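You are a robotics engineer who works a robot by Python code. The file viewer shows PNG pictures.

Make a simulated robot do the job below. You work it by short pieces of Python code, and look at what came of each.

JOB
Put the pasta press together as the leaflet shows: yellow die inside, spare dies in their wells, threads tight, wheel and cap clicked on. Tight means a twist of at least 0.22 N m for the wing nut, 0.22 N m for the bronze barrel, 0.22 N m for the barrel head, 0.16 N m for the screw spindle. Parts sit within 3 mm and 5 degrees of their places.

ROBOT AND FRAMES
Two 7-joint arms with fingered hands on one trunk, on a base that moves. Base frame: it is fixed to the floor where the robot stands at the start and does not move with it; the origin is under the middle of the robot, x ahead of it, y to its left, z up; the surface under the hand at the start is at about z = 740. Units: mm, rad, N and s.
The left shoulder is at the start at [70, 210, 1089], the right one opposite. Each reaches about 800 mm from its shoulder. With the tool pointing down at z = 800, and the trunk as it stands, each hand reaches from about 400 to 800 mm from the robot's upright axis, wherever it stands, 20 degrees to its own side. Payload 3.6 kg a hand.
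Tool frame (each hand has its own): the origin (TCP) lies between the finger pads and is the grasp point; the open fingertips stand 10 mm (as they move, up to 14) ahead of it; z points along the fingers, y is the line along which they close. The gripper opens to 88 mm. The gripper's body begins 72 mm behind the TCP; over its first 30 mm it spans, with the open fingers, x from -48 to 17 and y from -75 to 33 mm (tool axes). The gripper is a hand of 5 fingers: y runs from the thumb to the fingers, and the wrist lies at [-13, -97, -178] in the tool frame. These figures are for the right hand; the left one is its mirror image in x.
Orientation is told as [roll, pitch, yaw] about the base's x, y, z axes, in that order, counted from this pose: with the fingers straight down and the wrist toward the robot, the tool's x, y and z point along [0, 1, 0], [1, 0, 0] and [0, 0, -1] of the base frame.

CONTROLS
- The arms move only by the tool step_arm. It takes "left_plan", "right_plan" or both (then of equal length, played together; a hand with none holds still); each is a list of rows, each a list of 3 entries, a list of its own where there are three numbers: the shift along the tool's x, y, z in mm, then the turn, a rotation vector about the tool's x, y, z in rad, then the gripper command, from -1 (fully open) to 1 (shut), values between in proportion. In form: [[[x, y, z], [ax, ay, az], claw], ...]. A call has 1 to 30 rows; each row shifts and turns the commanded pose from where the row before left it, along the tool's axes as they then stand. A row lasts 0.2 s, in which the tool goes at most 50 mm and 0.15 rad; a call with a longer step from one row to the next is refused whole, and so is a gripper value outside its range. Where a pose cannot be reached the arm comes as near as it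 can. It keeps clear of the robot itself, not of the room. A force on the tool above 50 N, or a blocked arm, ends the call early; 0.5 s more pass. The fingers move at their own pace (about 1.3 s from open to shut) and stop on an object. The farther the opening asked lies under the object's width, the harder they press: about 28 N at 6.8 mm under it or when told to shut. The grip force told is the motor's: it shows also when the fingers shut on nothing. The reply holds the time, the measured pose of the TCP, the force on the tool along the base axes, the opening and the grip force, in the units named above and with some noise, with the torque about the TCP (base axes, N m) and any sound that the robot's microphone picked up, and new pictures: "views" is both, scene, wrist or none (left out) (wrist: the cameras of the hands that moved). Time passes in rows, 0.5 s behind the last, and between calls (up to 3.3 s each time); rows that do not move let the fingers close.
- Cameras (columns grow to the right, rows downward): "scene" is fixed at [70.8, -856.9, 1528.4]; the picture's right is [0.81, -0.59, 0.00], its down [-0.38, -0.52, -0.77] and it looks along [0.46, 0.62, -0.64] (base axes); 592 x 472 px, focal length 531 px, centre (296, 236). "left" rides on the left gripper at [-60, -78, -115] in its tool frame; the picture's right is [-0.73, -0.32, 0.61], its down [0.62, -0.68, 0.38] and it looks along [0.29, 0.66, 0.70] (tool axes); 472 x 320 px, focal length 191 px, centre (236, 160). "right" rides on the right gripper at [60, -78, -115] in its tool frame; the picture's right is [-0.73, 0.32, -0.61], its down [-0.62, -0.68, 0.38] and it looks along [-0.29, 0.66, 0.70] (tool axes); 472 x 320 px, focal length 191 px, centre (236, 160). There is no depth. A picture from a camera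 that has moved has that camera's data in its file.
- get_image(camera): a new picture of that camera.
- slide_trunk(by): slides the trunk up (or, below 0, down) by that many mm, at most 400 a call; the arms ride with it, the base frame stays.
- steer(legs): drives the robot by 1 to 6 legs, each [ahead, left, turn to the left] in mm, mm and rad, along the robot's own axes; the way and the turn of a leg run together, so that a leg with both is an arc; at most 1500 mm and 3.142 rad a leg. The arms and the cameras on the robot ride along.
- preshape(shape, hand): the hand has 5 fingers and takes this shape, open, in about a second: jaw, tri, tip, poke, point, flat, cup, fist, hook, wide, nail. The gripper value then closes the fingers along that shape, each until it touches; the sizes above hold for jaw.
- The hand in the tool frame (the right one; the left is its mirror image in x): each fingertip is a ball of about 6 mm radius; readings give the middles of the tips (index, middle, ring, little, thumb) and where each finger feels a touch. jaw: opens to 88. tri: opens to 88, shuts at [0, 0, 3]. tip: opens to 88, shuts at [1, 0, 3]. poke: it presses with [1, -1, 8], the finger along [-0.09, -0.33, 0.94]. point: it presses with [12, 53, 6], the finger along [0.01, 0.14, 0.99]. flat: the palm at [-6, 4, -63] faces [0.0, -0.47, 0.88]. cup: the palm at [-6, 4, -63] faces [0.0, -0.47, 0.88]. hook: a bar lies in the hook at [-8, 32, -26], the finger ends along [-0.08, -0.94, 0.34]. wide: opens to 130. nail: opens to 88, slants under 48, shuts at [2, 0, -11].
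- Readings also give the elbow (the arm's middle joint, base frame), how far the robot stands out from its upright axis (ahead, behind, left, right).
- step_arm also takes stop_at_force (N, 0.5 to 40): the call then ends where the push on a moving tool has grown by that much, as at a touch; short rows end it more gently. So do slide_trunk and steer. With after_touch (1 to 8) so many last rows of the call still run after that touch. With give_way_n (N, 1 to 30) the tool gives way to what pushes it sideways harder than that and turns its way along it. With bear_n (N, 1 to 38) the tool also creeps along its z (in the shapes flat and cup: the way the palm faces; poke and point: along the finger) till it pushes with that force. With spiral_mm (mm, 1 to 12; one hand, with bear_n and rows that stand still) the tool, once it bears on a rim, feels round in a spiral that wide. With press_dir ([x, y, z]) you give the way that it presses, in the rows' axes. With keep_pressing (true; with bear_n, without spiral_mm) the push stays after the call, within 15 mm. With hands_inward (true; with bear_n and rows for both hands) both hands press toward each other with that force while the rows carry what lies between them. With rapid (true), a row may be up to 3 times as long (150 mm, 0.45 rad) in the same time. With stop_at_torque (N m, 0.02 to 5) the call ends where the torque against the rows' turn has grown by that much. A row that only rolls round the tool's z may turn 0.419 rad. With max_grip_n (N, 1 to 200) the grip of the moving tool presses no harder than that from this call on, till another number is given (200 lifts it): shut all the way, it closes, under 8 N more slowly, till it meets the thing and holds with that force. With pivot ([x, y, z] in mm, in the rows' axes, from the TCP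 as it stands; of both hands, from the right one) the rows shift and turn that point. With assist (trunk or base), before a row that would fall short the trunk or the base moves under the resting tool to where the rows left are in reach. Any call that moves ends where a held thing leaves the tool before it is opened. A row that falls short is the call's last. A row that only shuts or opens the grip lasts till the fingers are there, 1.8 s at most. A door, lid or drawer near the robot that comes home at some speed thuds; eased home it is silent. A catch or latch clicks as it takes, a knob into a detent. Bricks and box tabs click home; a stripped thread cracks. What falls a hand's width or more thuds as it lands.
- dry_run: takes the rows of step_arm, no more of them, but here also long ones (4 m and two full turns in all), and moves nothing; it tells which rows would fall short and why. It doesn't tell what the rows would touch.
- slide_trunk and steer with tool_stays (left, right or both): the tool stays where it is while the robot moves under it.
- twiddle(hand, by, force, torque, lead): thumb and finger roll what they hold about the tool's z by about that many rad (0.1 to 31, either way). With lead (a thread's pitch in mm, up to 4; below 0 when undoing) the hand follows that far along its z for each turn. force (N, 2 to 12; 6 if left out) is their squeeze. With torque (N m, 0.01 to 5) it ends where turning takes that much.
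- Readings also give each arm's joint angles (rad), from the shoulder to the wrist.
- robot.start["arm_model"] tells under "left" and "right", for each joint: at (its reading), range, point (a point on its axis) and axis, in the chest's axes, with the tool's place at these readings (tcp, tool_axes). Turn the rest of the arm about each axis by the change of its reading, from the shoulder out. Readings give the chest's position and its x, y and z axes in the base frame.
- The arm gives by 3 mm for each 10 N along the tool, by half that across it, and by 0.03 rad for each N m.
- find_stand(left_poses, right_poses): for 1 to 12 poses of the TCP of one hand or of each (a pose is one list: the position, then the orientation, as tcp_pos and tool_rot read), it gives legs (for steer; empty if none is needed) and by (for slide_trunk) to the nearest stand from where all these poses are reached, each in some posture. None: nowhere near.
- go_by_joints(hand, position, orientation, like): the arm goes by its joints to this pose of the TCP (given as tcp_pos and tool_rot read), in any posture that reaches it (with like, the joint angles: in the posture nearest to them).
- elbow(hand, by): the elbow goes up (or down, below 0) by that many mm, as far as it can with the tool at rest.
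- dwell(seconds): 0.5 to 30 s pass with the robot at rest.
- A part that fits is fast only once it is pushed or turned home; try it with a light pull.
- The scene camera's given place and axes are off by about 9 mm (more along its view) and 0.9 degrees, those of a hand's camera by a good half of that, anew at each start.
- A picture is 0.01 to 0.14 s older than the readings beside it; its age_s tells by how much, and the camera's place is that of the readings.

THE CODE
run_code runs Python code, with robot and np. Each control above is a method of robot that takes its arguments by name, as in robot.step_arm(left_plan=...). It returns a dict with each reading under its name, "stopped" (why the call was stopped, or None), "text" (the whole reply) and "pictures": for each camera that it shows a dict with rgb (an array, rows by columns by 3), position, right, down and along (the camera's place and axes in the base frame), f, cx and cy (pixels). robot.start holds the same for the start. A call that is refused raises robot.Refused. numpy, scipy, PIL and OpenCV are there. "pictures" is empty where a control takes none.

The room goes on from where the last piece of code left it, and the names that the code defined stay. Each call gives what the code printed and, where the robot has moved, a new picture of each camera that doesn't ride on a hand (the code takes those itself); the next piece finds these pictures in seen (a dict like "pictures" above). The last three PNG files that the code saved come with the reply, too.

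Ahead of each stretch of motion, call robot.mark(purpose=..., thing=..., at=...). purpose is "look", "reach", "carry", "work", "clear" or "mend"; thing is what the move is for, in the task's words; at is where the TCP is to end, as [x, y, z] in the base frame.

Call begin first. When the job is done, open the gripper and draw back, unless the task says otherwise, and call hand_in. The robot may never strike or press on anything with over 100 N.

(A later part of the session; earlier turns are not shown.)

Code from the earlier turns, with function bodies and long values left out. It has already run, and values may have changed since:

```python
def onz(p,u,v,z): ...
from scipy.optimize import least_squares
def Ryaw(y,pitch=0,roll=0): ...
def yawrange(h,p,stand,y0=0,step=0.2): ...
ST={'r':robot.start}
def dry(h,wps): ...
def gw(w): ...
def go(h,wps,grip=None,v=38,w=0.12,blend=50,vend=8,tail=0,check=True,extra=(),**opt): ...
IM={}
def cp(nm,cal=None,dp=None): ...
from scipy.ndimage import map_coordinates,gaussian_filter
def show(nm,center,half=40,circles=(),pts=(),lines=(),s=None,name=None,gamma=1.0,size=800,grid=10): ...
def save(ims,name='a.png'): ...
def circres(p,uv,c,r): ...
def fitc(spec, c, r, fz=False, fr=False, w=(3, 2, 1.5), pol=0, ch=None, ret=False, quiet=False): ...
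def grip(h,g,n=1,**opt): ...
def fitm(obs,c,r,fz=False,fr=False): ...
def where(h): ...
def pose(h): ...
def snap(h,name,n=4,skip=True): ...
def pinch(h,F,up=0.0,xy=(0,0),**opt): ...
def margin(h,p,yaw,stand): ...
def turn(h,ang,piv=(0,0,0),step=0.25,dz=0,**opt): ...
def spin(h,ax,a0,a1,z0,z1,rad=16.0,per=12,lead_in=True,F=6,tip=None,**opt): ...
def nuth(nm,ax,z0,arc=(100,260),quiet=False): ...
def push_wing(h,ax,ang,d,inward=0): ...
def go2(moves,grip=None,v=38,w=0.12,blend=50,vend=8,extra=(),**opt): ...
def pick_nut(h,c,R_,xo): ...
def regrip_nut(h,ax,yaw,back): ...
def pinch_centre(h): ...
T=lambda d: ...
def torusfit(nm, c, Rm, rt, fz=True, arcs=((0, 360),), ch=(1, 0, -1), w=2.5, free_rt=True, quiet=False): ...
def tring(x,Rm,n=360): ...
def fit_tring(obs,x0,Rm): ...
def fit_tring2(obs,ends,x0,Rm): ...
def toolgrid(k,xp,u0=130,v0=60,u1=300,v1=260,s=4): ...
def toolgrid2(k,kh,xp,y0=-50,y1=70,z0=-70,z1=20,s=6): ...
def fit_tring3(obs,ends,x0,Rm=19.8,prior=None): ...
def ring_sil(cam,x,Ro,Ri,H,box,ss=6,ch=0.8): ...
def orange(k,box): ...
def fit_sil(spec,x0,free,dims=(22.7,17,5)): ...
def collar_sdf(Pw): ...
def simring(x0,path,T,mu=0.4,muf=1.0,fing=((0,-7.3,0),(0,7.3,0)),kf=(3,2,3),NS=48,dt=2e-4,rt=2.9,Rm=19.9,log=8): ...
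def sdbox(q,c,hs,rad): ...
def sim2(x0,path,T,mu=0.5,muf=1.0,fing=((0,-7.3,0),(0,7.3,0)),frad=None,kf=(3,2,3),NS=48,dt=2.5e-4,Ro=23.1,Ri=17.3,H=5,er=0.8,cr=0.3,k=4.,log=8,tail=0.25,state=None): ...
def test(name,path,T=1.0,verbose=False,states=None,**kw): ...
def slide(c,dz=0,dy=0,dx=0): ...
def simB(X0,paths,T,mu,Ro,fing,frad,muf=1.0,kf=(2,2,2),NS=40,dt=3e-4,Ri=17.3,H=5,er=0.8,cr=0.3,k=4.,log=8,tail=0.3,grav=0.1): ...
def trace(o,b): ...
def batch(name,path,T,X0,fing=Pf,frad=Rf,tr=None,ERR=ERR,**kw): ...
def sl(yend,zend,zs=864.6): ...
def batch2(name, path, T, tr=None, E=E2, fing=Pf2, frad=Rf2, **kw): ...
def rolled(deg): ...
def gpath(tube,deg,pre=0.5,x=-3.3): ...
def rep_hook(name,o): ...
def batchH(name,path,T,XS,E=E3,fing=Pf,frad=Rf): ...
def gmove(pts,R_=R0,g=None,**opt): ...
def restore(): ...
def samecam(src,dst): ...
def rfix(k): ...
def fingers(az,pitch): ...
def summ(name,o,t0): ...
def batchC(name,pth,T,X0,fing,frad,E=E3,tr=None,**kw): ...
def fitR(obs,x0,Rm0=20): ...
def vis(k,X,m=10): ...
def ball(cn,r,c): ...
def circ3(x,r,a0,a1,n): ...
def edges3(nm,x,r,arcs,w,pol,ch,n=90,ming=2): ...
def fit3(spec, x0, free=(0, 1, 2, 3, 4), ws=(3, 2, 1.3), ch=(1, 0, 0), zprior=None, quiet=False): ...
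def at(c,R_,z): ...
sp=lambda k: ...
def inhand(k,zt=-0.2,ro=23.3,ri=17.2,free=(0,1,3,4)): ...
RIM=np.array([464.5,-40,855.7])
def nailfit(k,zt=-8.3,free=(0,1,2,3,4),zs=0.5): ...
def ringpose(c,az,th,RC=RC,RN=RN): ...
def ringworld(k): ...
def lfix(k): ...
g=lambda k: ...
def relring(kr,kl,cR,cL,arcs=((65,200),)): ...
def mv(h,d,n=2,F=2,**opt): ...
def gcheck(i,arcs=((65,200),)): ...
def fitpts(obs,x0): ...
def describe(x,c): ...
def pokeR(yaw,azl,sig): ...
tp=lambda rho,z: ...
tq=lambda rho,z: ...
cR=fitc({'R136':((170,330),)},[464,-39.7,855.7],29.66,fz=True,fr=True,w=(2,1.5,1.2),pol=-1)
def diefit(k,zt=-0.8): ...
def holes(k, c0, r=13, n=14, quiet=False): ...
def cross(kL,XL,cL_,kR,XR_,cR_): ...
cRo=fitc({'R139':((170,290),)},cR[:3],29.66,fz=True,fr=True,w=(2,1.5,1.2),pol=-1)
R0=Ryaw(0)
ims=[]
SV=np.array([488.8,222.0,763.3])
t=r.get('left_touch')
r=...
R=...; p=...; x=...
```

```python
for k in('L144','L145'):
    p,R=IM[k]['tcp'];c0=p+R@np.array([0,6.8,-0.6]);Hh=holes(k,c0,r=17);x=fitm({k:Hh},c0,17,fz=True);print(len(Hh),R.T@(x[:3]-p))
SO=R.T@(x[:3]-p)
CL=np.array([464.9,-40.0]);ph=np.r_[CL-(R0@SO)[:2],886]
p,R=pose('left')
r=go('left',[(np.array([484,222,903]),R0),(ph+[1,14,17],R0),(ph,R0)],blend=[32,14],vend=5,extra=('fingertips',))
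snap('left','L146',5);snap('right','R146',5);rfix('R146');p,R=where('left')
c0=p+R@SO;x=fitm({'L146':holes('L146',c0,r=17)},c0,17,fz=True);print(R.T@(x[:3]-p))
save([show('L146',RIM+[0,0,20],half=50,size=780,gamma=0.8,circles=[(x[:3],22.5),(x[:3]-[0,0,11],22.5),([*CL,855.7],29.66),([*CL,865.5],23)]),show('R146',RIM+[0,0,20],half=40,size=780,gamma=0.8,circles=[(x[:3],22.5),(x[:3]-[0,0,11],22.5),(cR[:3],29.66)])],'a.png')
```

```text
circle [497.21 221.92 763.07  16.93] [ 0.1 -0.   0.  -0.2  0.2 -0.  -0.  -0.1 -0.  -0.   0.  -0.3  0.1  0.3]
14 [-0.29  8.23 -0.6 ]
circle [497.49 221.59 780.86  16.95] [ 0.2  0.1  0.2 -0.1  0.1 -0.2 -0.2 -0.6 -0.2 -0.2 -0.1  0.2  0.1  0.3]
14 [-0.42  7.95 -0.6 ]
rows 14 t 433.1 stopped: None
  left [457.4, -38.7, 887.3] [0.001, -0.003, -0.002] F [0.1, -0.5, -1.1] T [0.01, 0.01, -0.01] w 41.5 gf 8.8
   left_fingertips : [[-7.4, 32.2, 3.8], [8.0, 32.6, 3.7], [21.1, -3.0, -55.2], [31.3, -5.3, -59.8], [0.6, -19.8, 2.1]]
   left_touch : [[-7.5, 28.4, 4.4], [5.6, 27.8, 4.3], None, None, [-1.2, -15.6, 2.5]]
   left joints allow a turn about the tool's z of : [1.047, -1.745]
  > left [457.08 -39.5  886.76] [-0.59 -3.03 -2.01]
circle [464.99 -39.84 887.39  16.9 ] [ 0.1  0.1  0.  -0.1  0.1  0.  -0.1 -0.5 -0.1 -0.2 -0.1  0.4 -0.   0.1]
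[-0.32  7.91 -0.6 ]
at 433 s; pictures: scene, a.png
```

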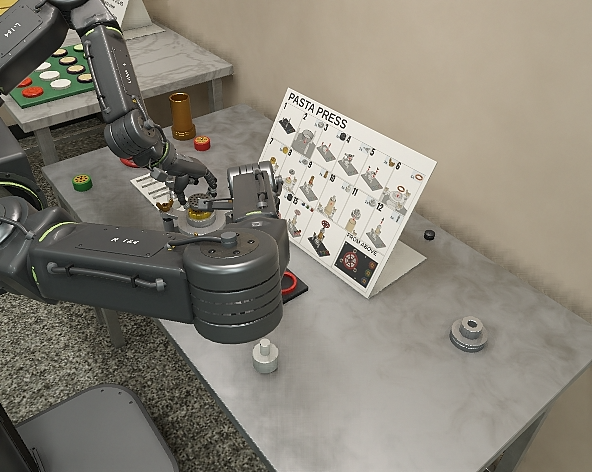

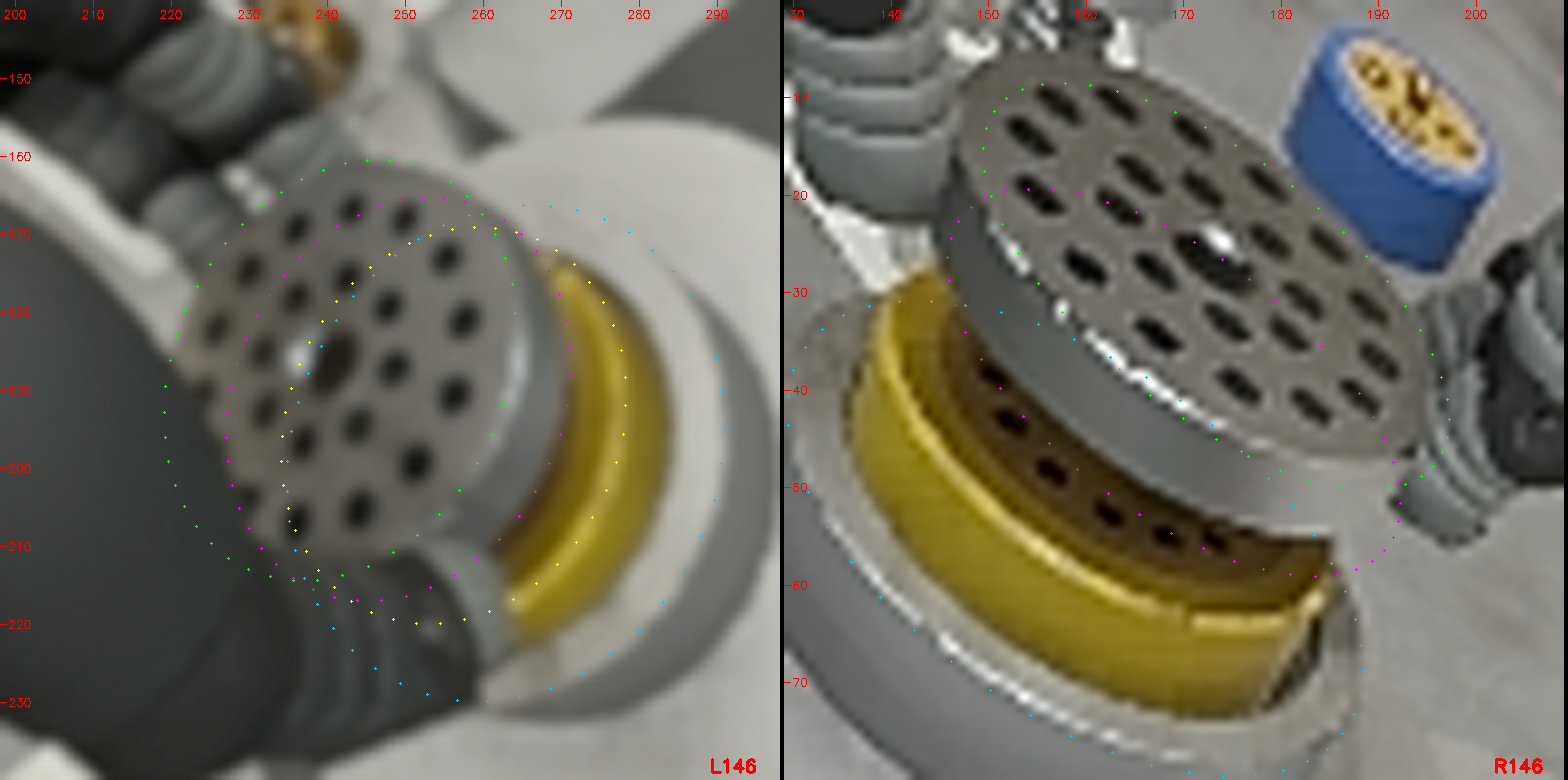

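```python
def blob(k,uvs,dark=True):
    g=IM[k]['rgb'].astype(float).sum(2);d=gaussian_filter(g,3)-gaussian_filter(g,0.7);out=[]
    for u_,v_ in uvs:
        for it in range(3):
            iu,iv=int(u_),int(v_);yy,xx=np.mgrid[iv-3:iv+4,iu-3:iu+4];w=np.clip(d[iv-3:iv+4,iu-3:iu+4]-0.3*d[iv-1:iv+2,iu-1:iu+2].max(),0,None)*(np.hypot(xx+.5-u_,yy+.5-v_)<3)
            u_,v_=(w*(xx+.5)).sum()/w.sum(),(w*(yy+.5)).sum()/w.sum()
        out.append((u_,v_))
    return out
s=780/80.;f=lambda L:[((a-784)/s+129,b/s) for a,b in L]
sv=blob('R146',f([(1058,103),(1118,105),(1190,133),(1265,182),(1328,245),(1367,308),(1378,362),(1358,398),(1310,407),(1238,385),(1158,335),(1085,268),(1038,195),(1030,135)]))
dh=blob('R143',[((a-784)/s+126,b/s+8) for a,b in[(1033,268),(1022,302),(1040,350),(1082,400),(1138,443),(1197,467),(1243,468),(1273,450),(1282,417),(1265,373),(1225,328),(1120,262),(1070,255)]])
sR=fitm({'R146':sv},[463,-38,887.4],17,fz=True);dR_=fitm({'R143':dh},[463,-38,865.5],13,fz=True)
dR2=fitm({'R143':dh},[463,-38,866.5],13,fz=True)
dL_=fitc({'L146':((175,275),)},[465,-40,865.3],22.6,fz=True,fr=True,w=(2,1.5,1.2),pol=-1,ch=(0.5,0.5,0))
cLo=fitc({'L146':((195,280),)},[465,-39.8,855.7],29.66,fz=True,fr=True,w=(2,1.5,1.2),pol=-1)
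cLd=fitc({'L146':((255,345),)},[465,-39.8,838.8],49.86,fz=True,fr=True,w=(3,1.5,1.2),pol=-1)
cross('L146',x,dL_,'R146',sR,dR_);cross('L146',x,(cLo+cLd)/2,'R146',sR,dR2)
sb=fitc({'R146':((190,270),)},sR[:3]-[0,0,10],22.7,fr=True,w=(2,1.5,1.2),pol=0)
for z in(876,878):fitc({'R146':((190,270),)},[*sR[:2],z],22.7,fz=True,fr=True,w=(2,1.5,1.2),pol=0)
save([show('L146',RIM+[0,0,20],half=50,size=780,gamma=0.8,circles=[(dL_[:3],dL_[3]),(cLo[:3],29.66),(cLd[:3],49.86)]),show('R146',RIM+[0,0,20],half=40,size=780,gamma=0.8,circles=[(sR[:3],22.7),(sR[:3]-[0,0,10],22.7),(dR_[:3],23)])],'a.png')
```

```text
circle [463.38 -36.3  887.4   17.05] [ 0.1 -0.2 -0.1  0.   0.1  0.   0.1  0.  -0.1 -0.1 -0.   0.   0.1 -0. ]
circle [462.74 -36.99 865.5   13.04] [ 0.1 -0.   0.  -0.   0.  -0.1  0.1  0.1 -0.1 -0.2  0.5 -0.1 -0.1]
circle [462.29 -38.39 866.5   12.94] [ 0.1 -0.   0.  -0.   0.  -0.1  0.1  0.1 -0.1 -0.2  0.5 -0.1 -0.1]
circle [463.18 -39.99 865.3   22.6 ] n 16 med 0.09
circle [464.08 -39.53 855.7   29.66] n 14 med 0.13
circle [463.84 -39.62 838.8   49.86] n 15 med 0.1
left alone [  1.8    0.16 887.39] right alone [  0.64   0.7  887.4 ] crossed [  0.25  -0.54 888.13] [  0.88  -0.44 888.65]
left alone [  1.03  -0.26 887.39] right alone [  1.09   2.09 887.4 ] crossed [  0.1   -1.   889.24] [ -0.17  -1.04 889.03]
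circle [461.36 -44.82 883.69  22.7 ] n 13 med 0.09
circle [464.02 -34.   876.    22.7 ] n 13 med 0.08
circle [463.27 -36.72 878.    22.7 ] n 13 med 0.09
at 433 s; pictures: a.png
```

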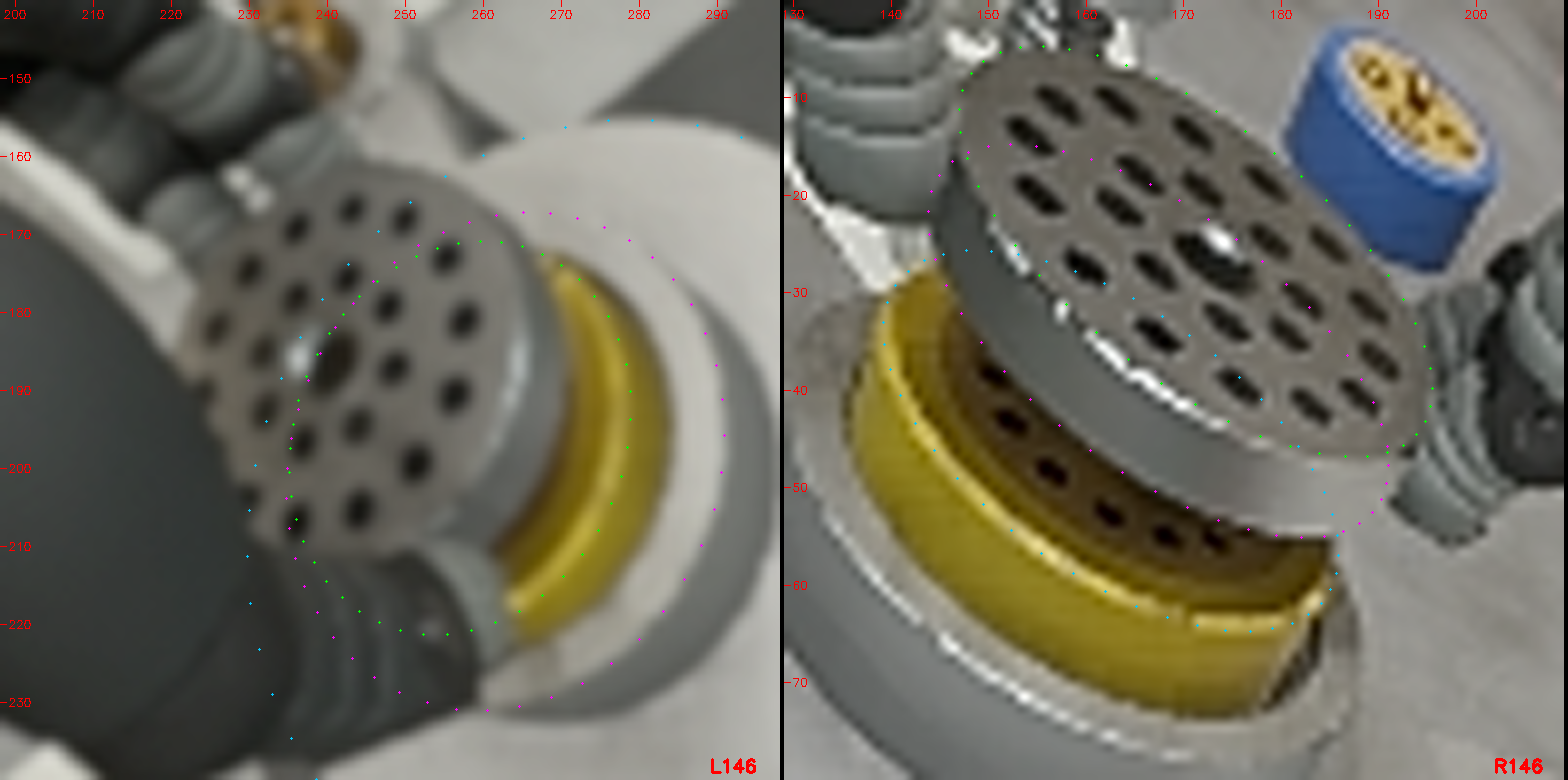

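```python
r=mv('left',[[-0.4,0.5,-2.5]]+[[0,0,-2.2]]*6,F=3,extra=('fingertips',))
snap('right','R147',4);rfix('R147');p,R=where('left')
save([show('R147',RIM+[0,0,20],half=40,size=780,gamma=0.8,circles=[([*dR_[:2],875.5],22.7),(dR_[:3],23)])],'a.png')
```

```text
rows 7 t 435.4 stopped: stopped in row 7 (left hand): the force on the tool changed by as much as was asked; the commanded pose now lies on the row's line, as far along as the tool got
  left [456.3, -39.8, 874.1] [0.001, -0.005, -0.002] F [0.8, 0.3, 0.5] T [0.01, -0.01, 0.01] w 41.8 gf 8.1
   left_fingertips : [[-7.4, 32.2, 3.8], [8.0, 32.6, 3.7], [21.1, -3.0, -55.2], [31.3, -5.3, -59.8], [0.6, -19.8, 2.1]]
   left_touch : [[-6.4, 28.9, 4.1], [5.5, 28.1, 4.1], None, None, [-0.6, -16.6, 1.6]]
   left joints allow a turn about the tool's z of : [1.222, -1.745]
  > left [455.51 -39.6  874.36] [-0.2  -6.41 -1.91]
at 435 s; pictures: scene, a.png
```

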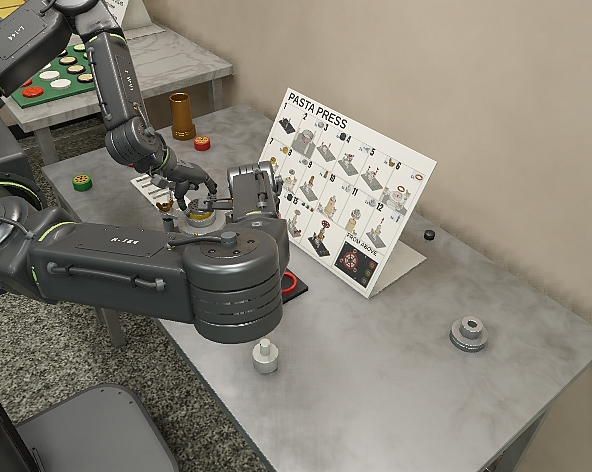

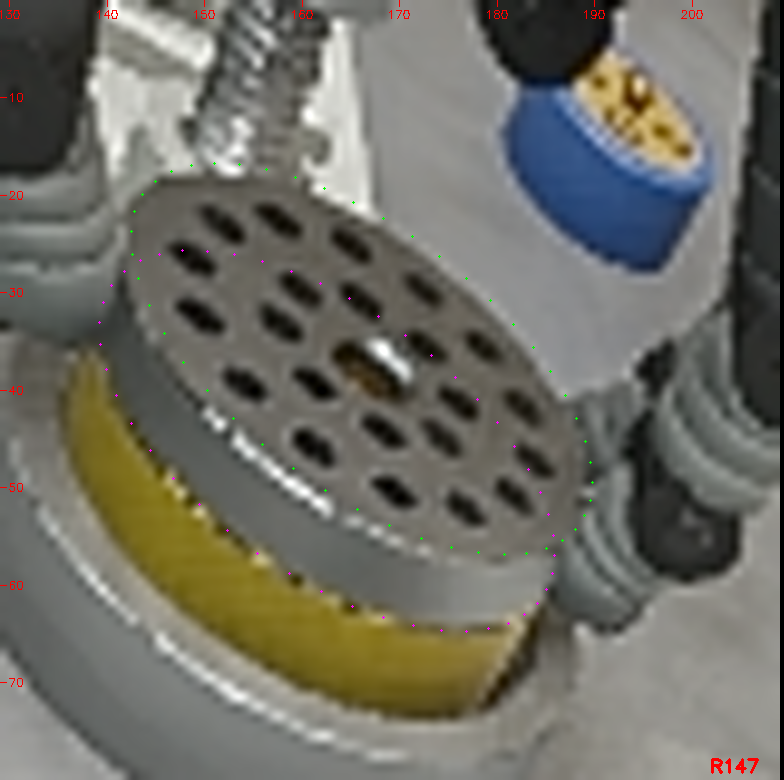

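```python
robot.mark(purpose='clear',thing='sieve plate',at=[456,-40,905])
r=grip('left',gw(70))
snap('right','R148',4);rfix('R148');snap('scene','S148',5)
BA=np.array([655,465,740.]);ks=sorted([(round(vis(k,BA+[0,0,60])[1]),k) for k in IM if vis(k,BA,8)[0] and vis(k,BA+[0,0,130],8)[0]]);print(ks)
def cyl(c,z0,z1,r):return [([c[0],c[1],z0],r),([c[0],c[1],z1],r)]
save([show(k,BA+[0,0,65],half=h,size=520,gamma=0.8,circles=cyl(BA,740,765,34)+cyl(BA,765,870,28)) for k,h in(('S148',32),(ks[0][1],70),(ks[2][1],60))],'a.png')
save([show('R148',RIM+[0,0,20],half=40,size=600,gamma=0.8,circles=[([*dR_[:2],875.5],22.7),(dR_[:3],23)])],'b.png')
```

```text
rows 1 t 437.0 stopped: None
  left [455.8, -39.6, 873.6] [0.001, -0.005, -0.002] F [-0.3, 0.2, 1.3] T [0.0, 0.05, 0.03] w 71.8 gf 0.0
   left_mean force : [0.1, 0.24, 0.11]
   left joints allow a turn about the tool's z of : [1.222, -1.745]
[(288, 'L93'), (291, 'L91'), (299, 'L90'), (304, 'L144'), (311, 'L92'), (316, 'L145'), (318, 'L143'), (440, 'L1'), (467, 'L95'), (469, 'L89'), (471, 'L94'), (482, 'L0'), (487, 'L146'), (490, 'L99'), (494, 'L98'), (499, 'L97'), (502, 'L96'), (526, 'R38'), (542, 'R37'), (591, 'R25'), (629, 'R24'), (637, 'L54'), (1527, 'S0'), (1527, 'S1'), (1527, 'S100'), (1527, 'S101'), (1527, 'S102'), (1527, 'S103'), (1527, 'S104'), (1527, 'S11'), (1527, 'S119'), (1527, 'S148'), (1527, 'S17'), (1527, 'S2'), (1527, 'S38'), (1527, 'S5'), (1527, 'S76'), (1527, 'S84'), (1527, 'S87'), (1527, 'S88'), (1527, 'S89'), (1527, 'S90'), (1527, 'S91'), (1527, 'S92'), (1527, 'S95'), (1527, 'S96'), (1527, 'S97'), (1527, 'S98'), (1527, 'S99')]
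at 437 s; pictures: scene, a.png, b.png
```

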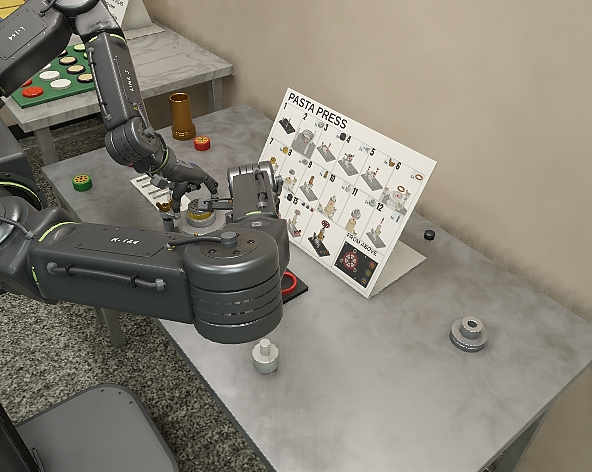

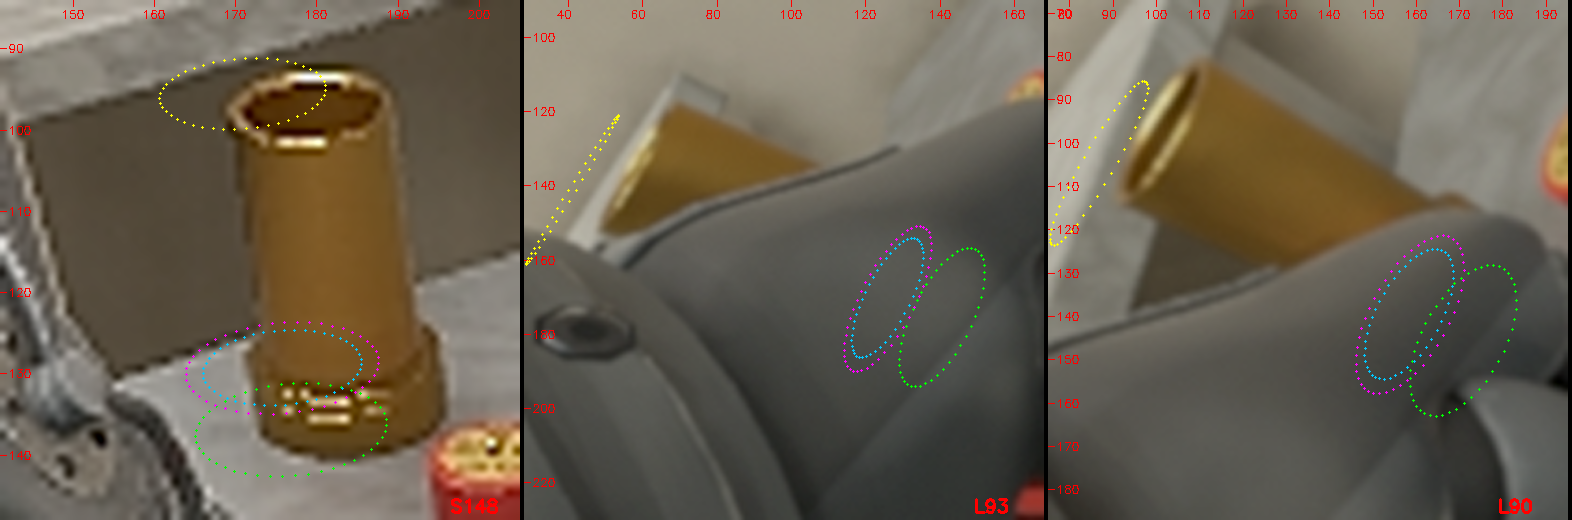

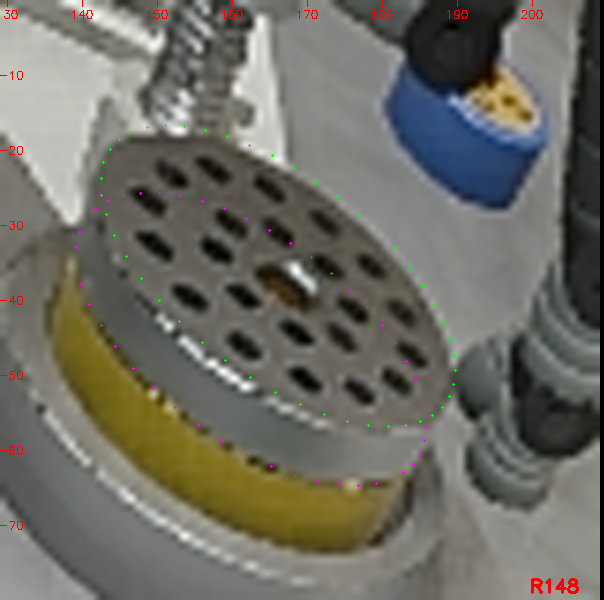

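```python
q=T({'S148':(179.3,97.4),'L90':(101.7,97.3)});print(q)
b0=np.array(q[0]);print(onz(cp('S148'),184.2,134.7,739.8))
save([show(k,[b0[0],b0[1],800],half=h,size=520,gamma=0.8,circles=cyl(b0,740,760,33)+cyl(b0,760,b0[2],27.5)) for k,h in(('L1',45),('L0',45),('R24',35))],'a.png')
save([show(k,[b0[0],b0[1],800],half=h,size=520,gamma=0.8,circles=cyl(b0,740,760,33)+cyl(b0,760,b0[2],27.5)) for k,h in(('S148',32),('L143',60),('L90',60))],'b.png')
```

```text
(array([680.1 , 467.17, 856.75]), [array([-0.1, -0.1]), array([ 0.3, -0.1])])
[678.6  463.75 739.8 ]
at 437 s; pictures: a.png, b.png
```

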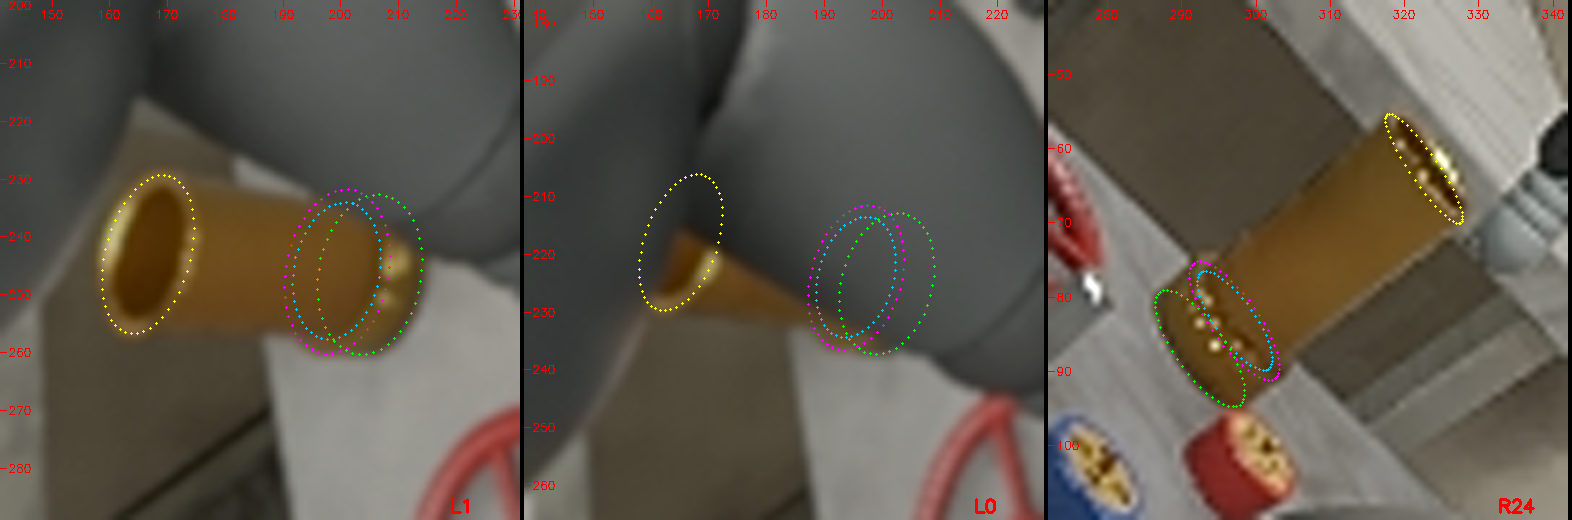

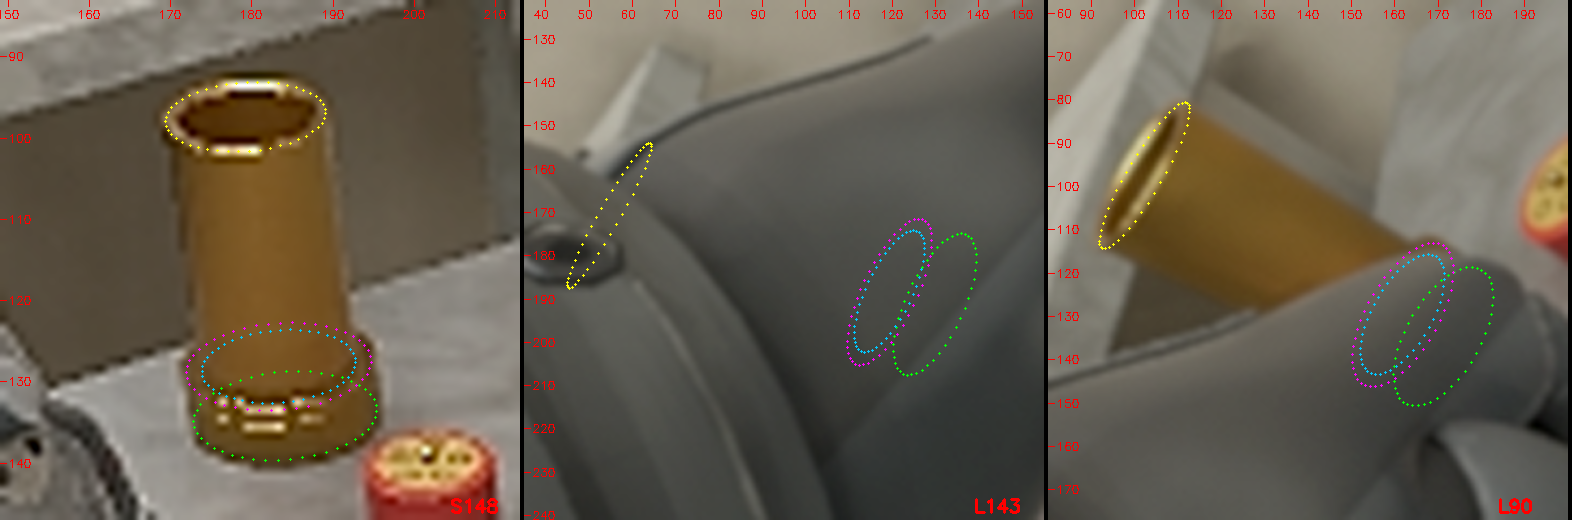

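```python
BA=np.array([680,466,858.])
cz=ST['r']['chest position'][2];print(cz)
for z in(1087,1150,1210,1270,1330):
    st=(40.5,-39.2,0,z)
    print(z,[margin('left',(680,466,840),y,st) for y in(0,0.3,0.6,0.9)],'collar 940',yawrange('left',(464.5,-40,940),st,-0.6),'985',yawrange('left',(464.5,-40,985),st,-0.6),'| right 975',yawrange('right',(464.5,-40,975),st,0.6),'left 1085',yawrange('left',(464.5,-40,1085),st,-0.6))
print(dry('left',[((456,-40,910),R0),((680,466,885),Ryaw(0.5)),((680,466,840),Ryaw(0.5))])['text'])
```

```text
1091.2
1087 ['0.83/0.92', '0.97/0.91', '1.02/0.98', '0.98/1.08'] collar 940 [-2.8, 1.6] 985 [-2.6, 1.4] | right 975 [-1.6, 2.6] left 1085 [-2.2, 1.2]
1150 ['0.70/0.81', '0.87/0.78', '0.92/0.87', '0.87/1.00'] collar 940 [-3.0, 1.8] 985 [-2.8, 1.6] | right 975 [-1.8, 2.8] left 1085 [-2.4, 1.4]
1210 ['0.40/0.72', '0.67/0.65', '0.74/0.74', '0.67/0.87'] collar 940 [-3.2, 1.8] 985 [-3.0, 2.0] | right 975 [-2.0, 3.0] left 1085 [-2.6, 1.6]
1270 ['X', 'X', '0.20/0.54', 'X'] collar 940 [-3.6, 1.6] 985 [-3.4, 1.8] | right 975 [-1.8, 3.4] left 1085 [-2.8, 1.8]
1330 ['X', 'X', 'X', 'X'] collar 940 [-4.0, 1.6] 985 [-4.0, 1.6] | right 975 [-1.6, 4.0] left 1085 [-3.2, 1.8]
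every row is in reach
left fingertips at the last pose, as now bent (base frame): [[720.0, 479.0, 835.0], [712.0, 493.0, 835.0], [665.0, 482.0, 886.0], [659.0, 490.0, 892.0], [644.0, 446.0, 836.0]]
at 437 s; pictures: scene
```

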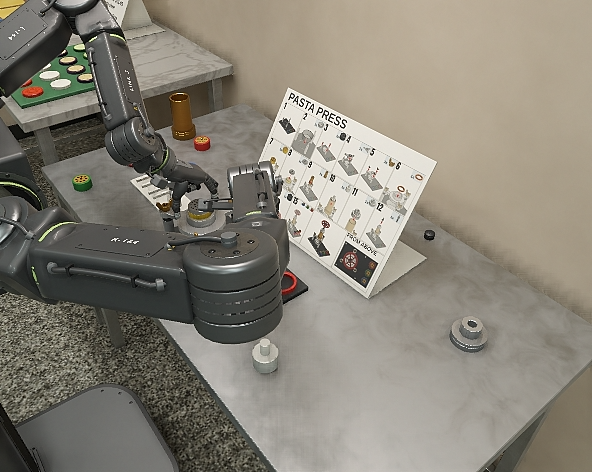

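```python
p,R=pose('left');Rb=Ryaw(0.45)
robot.mark(purpose='reach',thing='bronze barrel',at=[680,466,841])
r=go('left',[(p+[0,0,36],R),((672,450,905),Rb),((680,466,876),Rb)],grip=gw(74),blend=[20,22],vend=6,extra=('fingertips',))
snap('left','L149',5);p,R=where('left')
bo=fitc({'L149':((-80,110),)},BA,28,fz=True,w=(5,2.5,1.5),pol=0)
bi=fitc({'L149':((-120,130),)},bo[:3],23.5,fz=True,w=(2.5,1.5),pol=1)
save([show('L149',BA-[0,0,30],half=70,size=900,gamma=0.7,circles=[(bo[:3],bo[3]),(bi[:3],bi[3])]+cyl(bo,739.8,760,34))],'a.png')
```

```text
rows 20 t 442.3 stopped: None
  left [680.1, 467.8, 874.1] [0.004, 0.004, 0.452] F [0.1, 0.7, 0.7] T [-0.01, -0.06, -0.03] w 74.9 gf 0.1
   left_fingertips : [[-8.0, 43.4, 3.1], [8.3, 42.2, 4.3], [20.6, -6.1, -46.1], [30.2, -7.0, -51.7], [0.2, -43.5, 2.8]]
   left joints allow a turn about the tool's z of : [0.873, -1.222]
  > left [680.41 467.35 875.1 ] [  3.7    2.57 451.3 ]
circle [676.82 462.3  858.    26.81] n 24 med 0.23
circle [678.77 463.29 858.    23.56] n 20 med 0.34
at 442 s; pictures: scene, a.png
```

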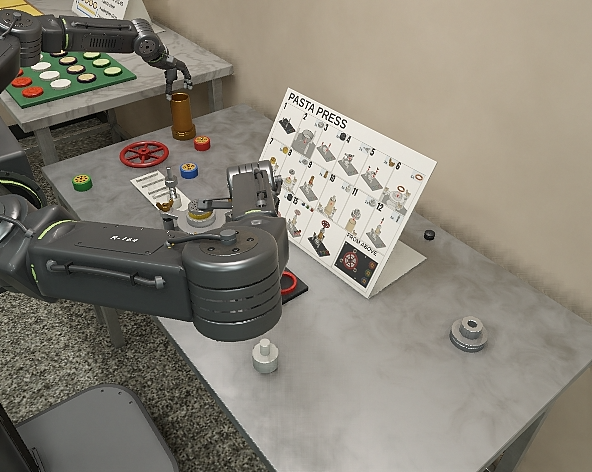

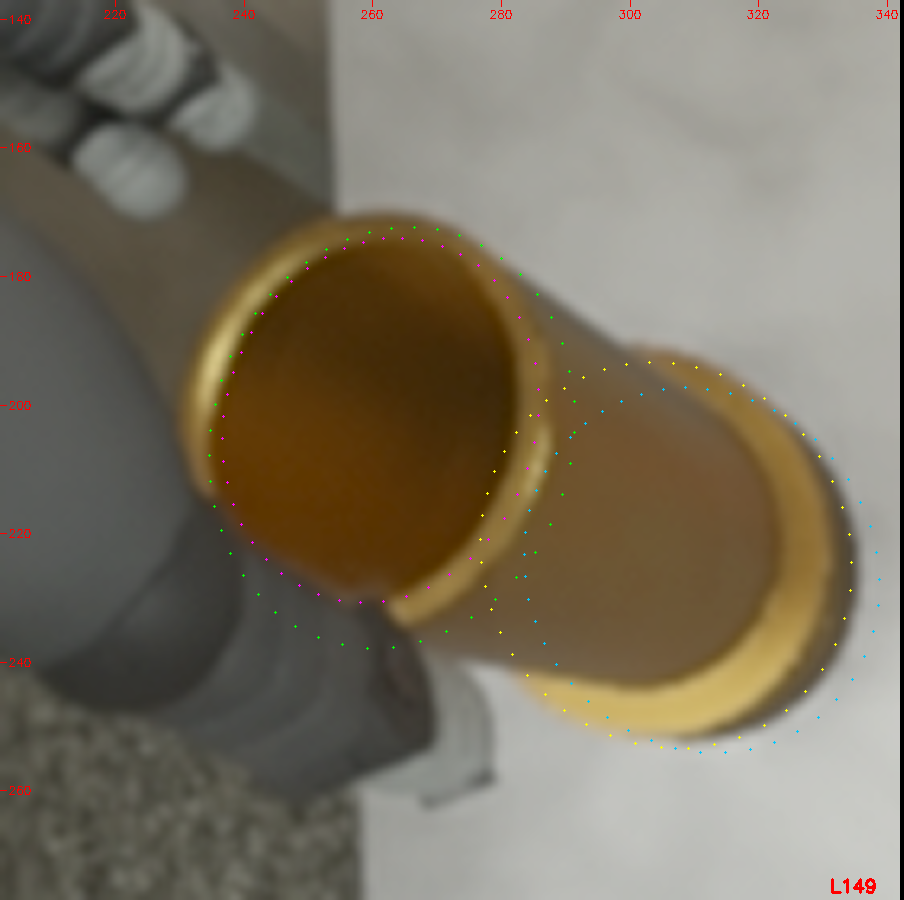

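```python
def px(L,u0,v0,s,ox=0):return np.array([((a-ox)/s+u0,b/s+v0) for a,b in L])
s=900/140.;P=lambda L:px(L,202,137,s)
sets=[P([(181,400),(200,345),(260,262),(330,218),(390,210),(450,225),(552,440),(520,540),(460,600),(405,627)]),P([(213,420),(245,315),(310,258),(380,236),(450,255),(505,335),(517,420),(490,505),(440,570)]),P([(858,560),(845,490),(835,640),(790,700),(720,737)]),P([(832,550),(800,460),(730,380),(650,347),(800,660),(720,725),(640,735),(560,710)]),P([(782,540),(755,455),(750,630),(660,685)])]
c_=cp('L149')
def f(x):
    cx,cy,zt,ro,ri,rs,zs=x
    return np.concatenate([circres(c_,sets[0],np.array([cx,cy,zt-.5]),ro),circres(c_,sets[1],np.array([cx,cy,zt-.5]),ri),circres(c_,sets[2],np.array([cx,cy,740.3]),rs),circres(c_,sets[3],np.array([cx,cy,zs-.5]),rs),circres(c_,sets[4],np.array([cx,cy,zs]),ro)])
s_=least_squares(f,[680,466,858,28,23.5,34,760],loss='soft_l1');print(s_.x,s_.fun.round(1))
```

```text
[679.92 467.2  856.26  28.49  24.08  35.36 759.31] [-1.  -0.6 -0.2 -0.2  0.3  0.6 -0.3 -1.1 -0.4  0.2  0.8 -0.2  0.2 -0.3 -0.4  0.5  0.1  0.1 -0.5 -0.7 -1.1  0.5  0.6  0.1 -0.8  0.9  0.8  0.1 -0.8 -0.5  0.3  0.5  0.2  0.4  1.   1.2]
at 442 s; pictures: none, as the robot has not moved
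```

```python
p,R=pose('left')
r=go('left',[(np.array([680.1,467.2,841]),Rb)],v=18,vend=5,check=False)
r=pinch('left',24)
snap('left','L150',3)
robot.mark(purpose='carry',thing='bronze barrel',at=[464.5,-40,950])
p,R=pose('left');r=go('left',[(p+[0,0,25],R)],v=14,vend=12,check=False,tail=2,extra=('fingertips',))
snap('left','L151',4);p,R=where('left')
save([show('L150',(275,205),half=65,size=700,gamma=0.7),show('L151',(275,205),half=65,size=700,gamma=0.7)],'a.png')
```

```text
rows 3 t 443.3 stopped: None
  left [678.3, 466.5, 841.2] [-0.002, 0.0, 0.45] F [-0.7, -0.6, -0.2] T [0.03, 0.03, 0.03] w 74.9 gf 0.0
   left joints allow a turn about the tool's z of : [0.873, -1.222]
rows 1 t 445.2 stopped: None
  left [677.9, 467.1, 841.2] [-0.002, 0.0, 0.452] F [-1.3, -0.7, 0.3] T [0.03, 0.0, -0.01] w 49.0 gf 23.1
   left_mean force : [0.02, 0.03, -0.01]
   left_fingertips : [[-8.9, 30.8, 3.0], [8.5, 28.6, 2.6], [20.9, -5.7, -47.8], [29.4, -7.2, -52.5], [0.0, -31.6, 3.5]]
   left_touch : [[-6.0, 27.4, 3.1], [7.5, 25.9, 3.3], None, None, [0.3, -28.2, 3.4]]
   left joints allow a turn about the tool's z of : [0.873, -1.222]
rows 4 t 447.0 stopped: None
  left [679.8, 467.1, 866.8] [-0.002, 0.0, 0.452] F [0.8, -0.2, -7.7] T [0.02, 0.02, 0.01] w 42.6 gf 23.8
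   left_mean force : [-0.08, 0.04, -7.79]
   left_fingertips : [[-7.5, 29.6, 4.4], [8.5, 28.6, 2.6], [20.8, -5.3, -55.0], [31.7, -4.3, -58.5], [0.0, -30.4, 2.8]]
   left_touch : [[-7.0, 27.2, 4.1], [7.2, 26.2, 2.7], None, None, [-0.5, -28.2, 2.7]]
   left joints allow a turn about the tool's z of : [0.873, -1.222]
  > left [679.85 467.16 866.96] [ -1.84   0.58 451.38]
at 447 s; pictures: scene, a.png
```

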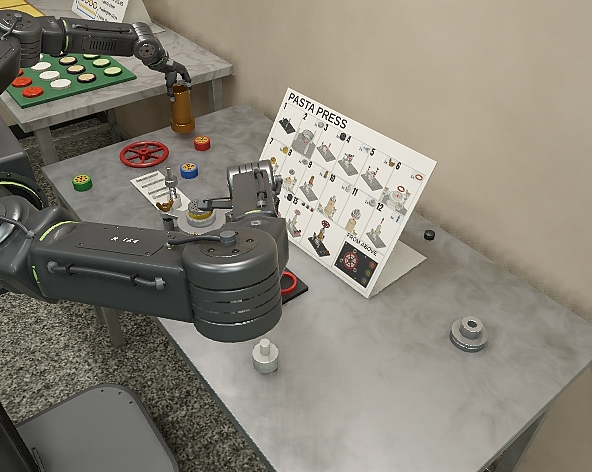

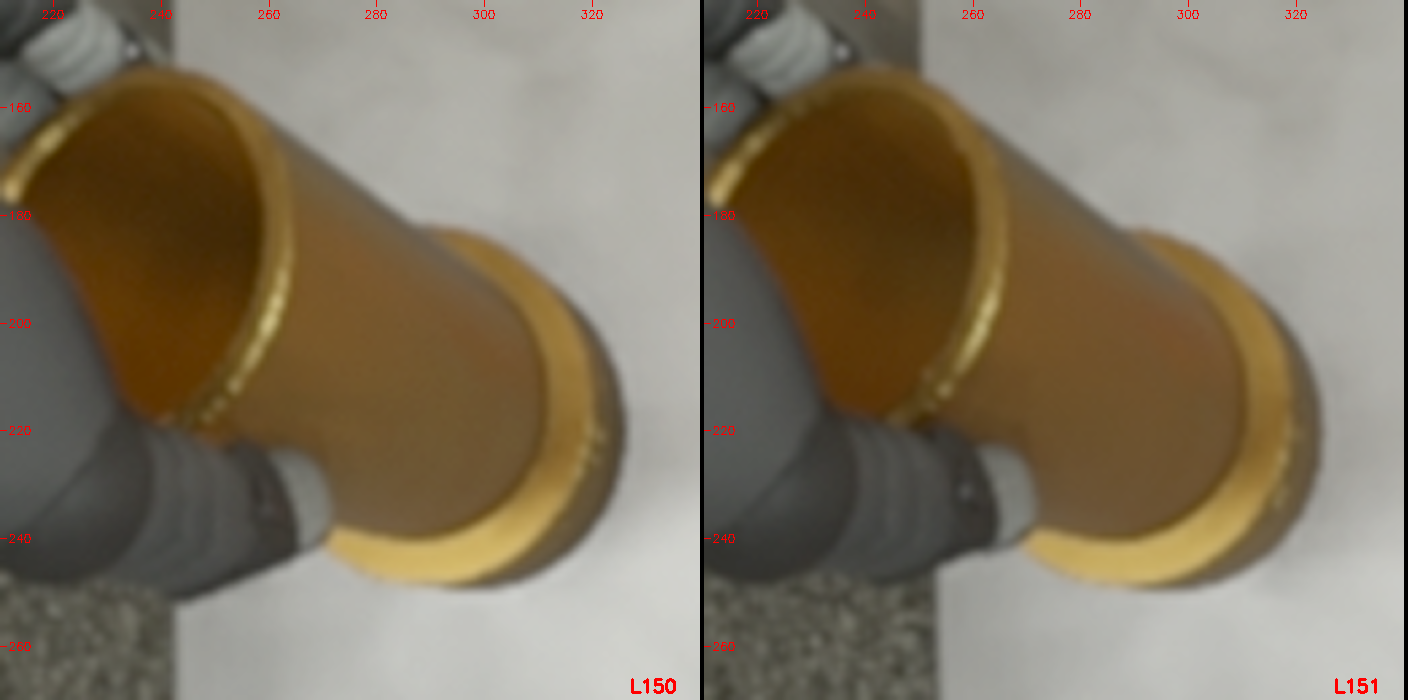

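```python
Rb2=Ryaw(0.9)
r=go('left',[(np.array([645,410,988]),Ryaw(0.5)),(np.array([468,-28,998]),Rb2),(np.array([464.8,-40,984.5]),Rb2)],v=34,blend=[70,14],vend=4,tail=1,max_grip_n=28,extra=('fingertips',))
snap('left','L152',5);snap('right','R152',5);rfix('R152');p,R=where('left')
b=p+R@np.array([0,0,102.5])
save([show('L152',b+[0,0,10],half=65,size=780,gamma=0.7,circles=[(b,35),(b+[0,0,19.5],35),([464.5,-40,838.8],49.9)]),show('R152',RIM+[0,0,22],half=48,size=780,gamma=0.7,circles=[(b,35),(b+[0,0,19.5],35),(cRo[:3],29.66)])],'a.png')
```

```text
rows 23 t 452.6 stopped: None
  left [462.7, -40.9, 982.8] [0.0, -0.003, 0.896] F [0.0, -0.9, -8.0] T [0.01, -0.02, -0.03] w 38.7 gf 28.2
   left_fingertips : [[-7.5, 29.6, 4.4], [9.3, 28.7, 3.0], [21.2, -3.6, -54.2], [30.2, -4.1, -60.0], [0.0, -30.4, 2.8]]
   left_touch : [[-6.8, 26.9, 3.1], [7.2, 25.9, 3.1], None, None, [0.2, -28.2, 3.4]]
   left joints allow a turn about the tool's z of : [3.491, -0.349]
  > left [463.3  -40.51 983.15] [  1.07  -2.19 896.96]
at 453 s; pictures: scene, a.png
```

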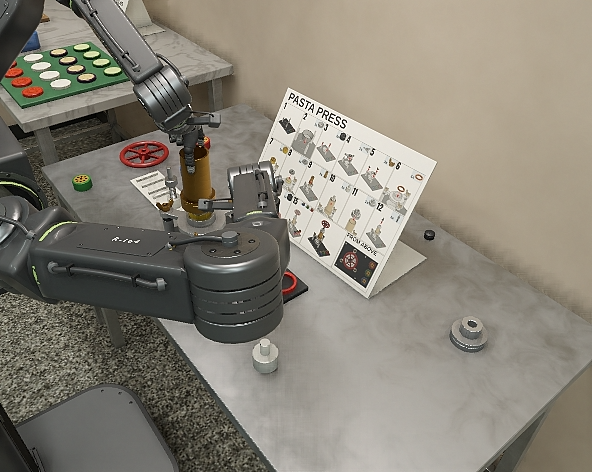

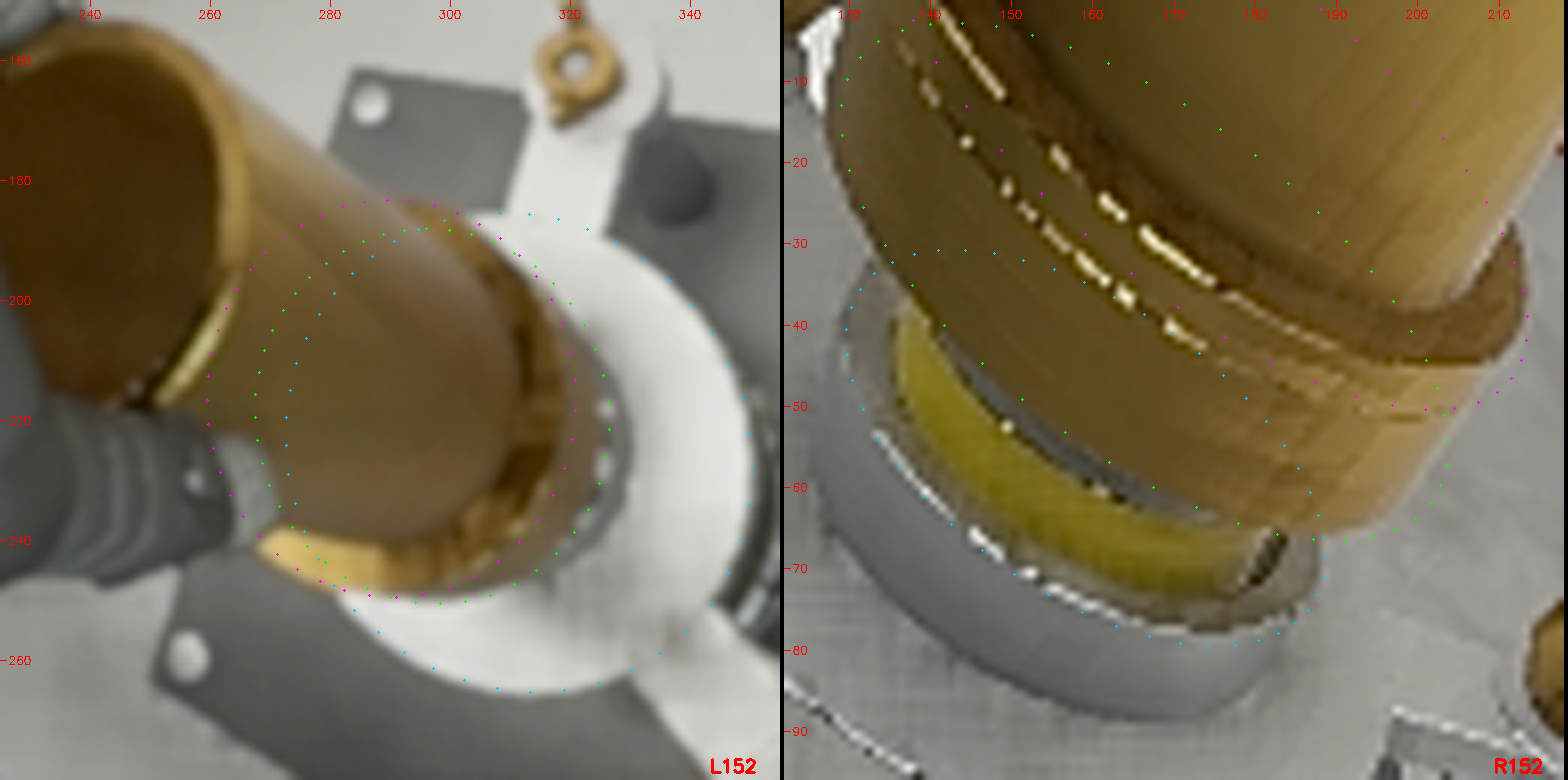

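```python
cRo=fitc({'R152':((170,300),)},[462.5,-39,855.7],29.66,fz=True,fr=True,w=(2.5,1.5,1.2),pol=-1)
cRb=fitc({'R152':((190,300),)},[462.5,-39,838.8],30,fz=True,fr=True,w=(2.5,1.5,1.2),pol=1)
bR=fitc({'R152':((170,320),)},[461.5,-40,881],34.8,fz=True,w=(3,1.5,1.2),pol=0,ch=(1,0,-0.8))
bR=fitc({'R152':((170,320),)},bR[:3],35,fz=True,fr=True,w=(2,1.5,1.2),pol=0)
cLd=fitc({'L152':((-160,-130),(-100,-15),(15,30))},[464.5,-40,838.8],49.86,fz=True,fr=True,w=(2.5,1.5,1.2),pol=-1)
bL=fitc({'L152':((-190,-140),(-50,-10))},[463.3,-40.5,881],35,fz=True,fr=True,w=(2.5,1.5,1.2),pol=1)
jL=fitc({'L152':((-190,-20),)},[463.3,-40.5,903],28.5,fz=True,fr=True,w=(2.5,1.5,1.2),pol=0)
cross('L152',bL,cLd,'R152',bR,cRo)
save([show('L152',b+[0,0,10],half=55,size=780,gamma=0.7,circles=[(bL[:3],35),(jL[:3],28.5),(cLd[:3],49.9)]),show('R152',RIM+[0,0,22],half=48,size=780,gamma=0.7,circles=[(bR[:3],35),(bR[:3]+[0,0,25],35),(cRo[:3],29.66),(cRb[:3],30),(bR[:3]+[0,0,25],28.5)])],'a.png')
```

```text
circle [462.39 -39.45 855.7   29.66] n 15 med 0.18
circle [462.77 -38.57 838.8   30.  ] n 16 med 0.1
circle [461.2  -42.15 881.    33.36] n 23 med 0.35
circle [461.68 -40.67 881.    35.  ] n 21 med 0.2
circle [464.11 -40.04 838.8   49.86] n 22 med 0.1
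circle [462.7  -38.75 881.    35.  ] n 14 med 0.45
circle [463.22 -38.71 903.    28.5 ] n 21 med 0.29
left alone [ -1.41   1.29 881.  ] right alone [ -0.72  -1.22 881.  ] crossed [  0.08   1.25 879.41] [ -1.39   1.88 879.66]
at 453 s; pictures: a.png
```

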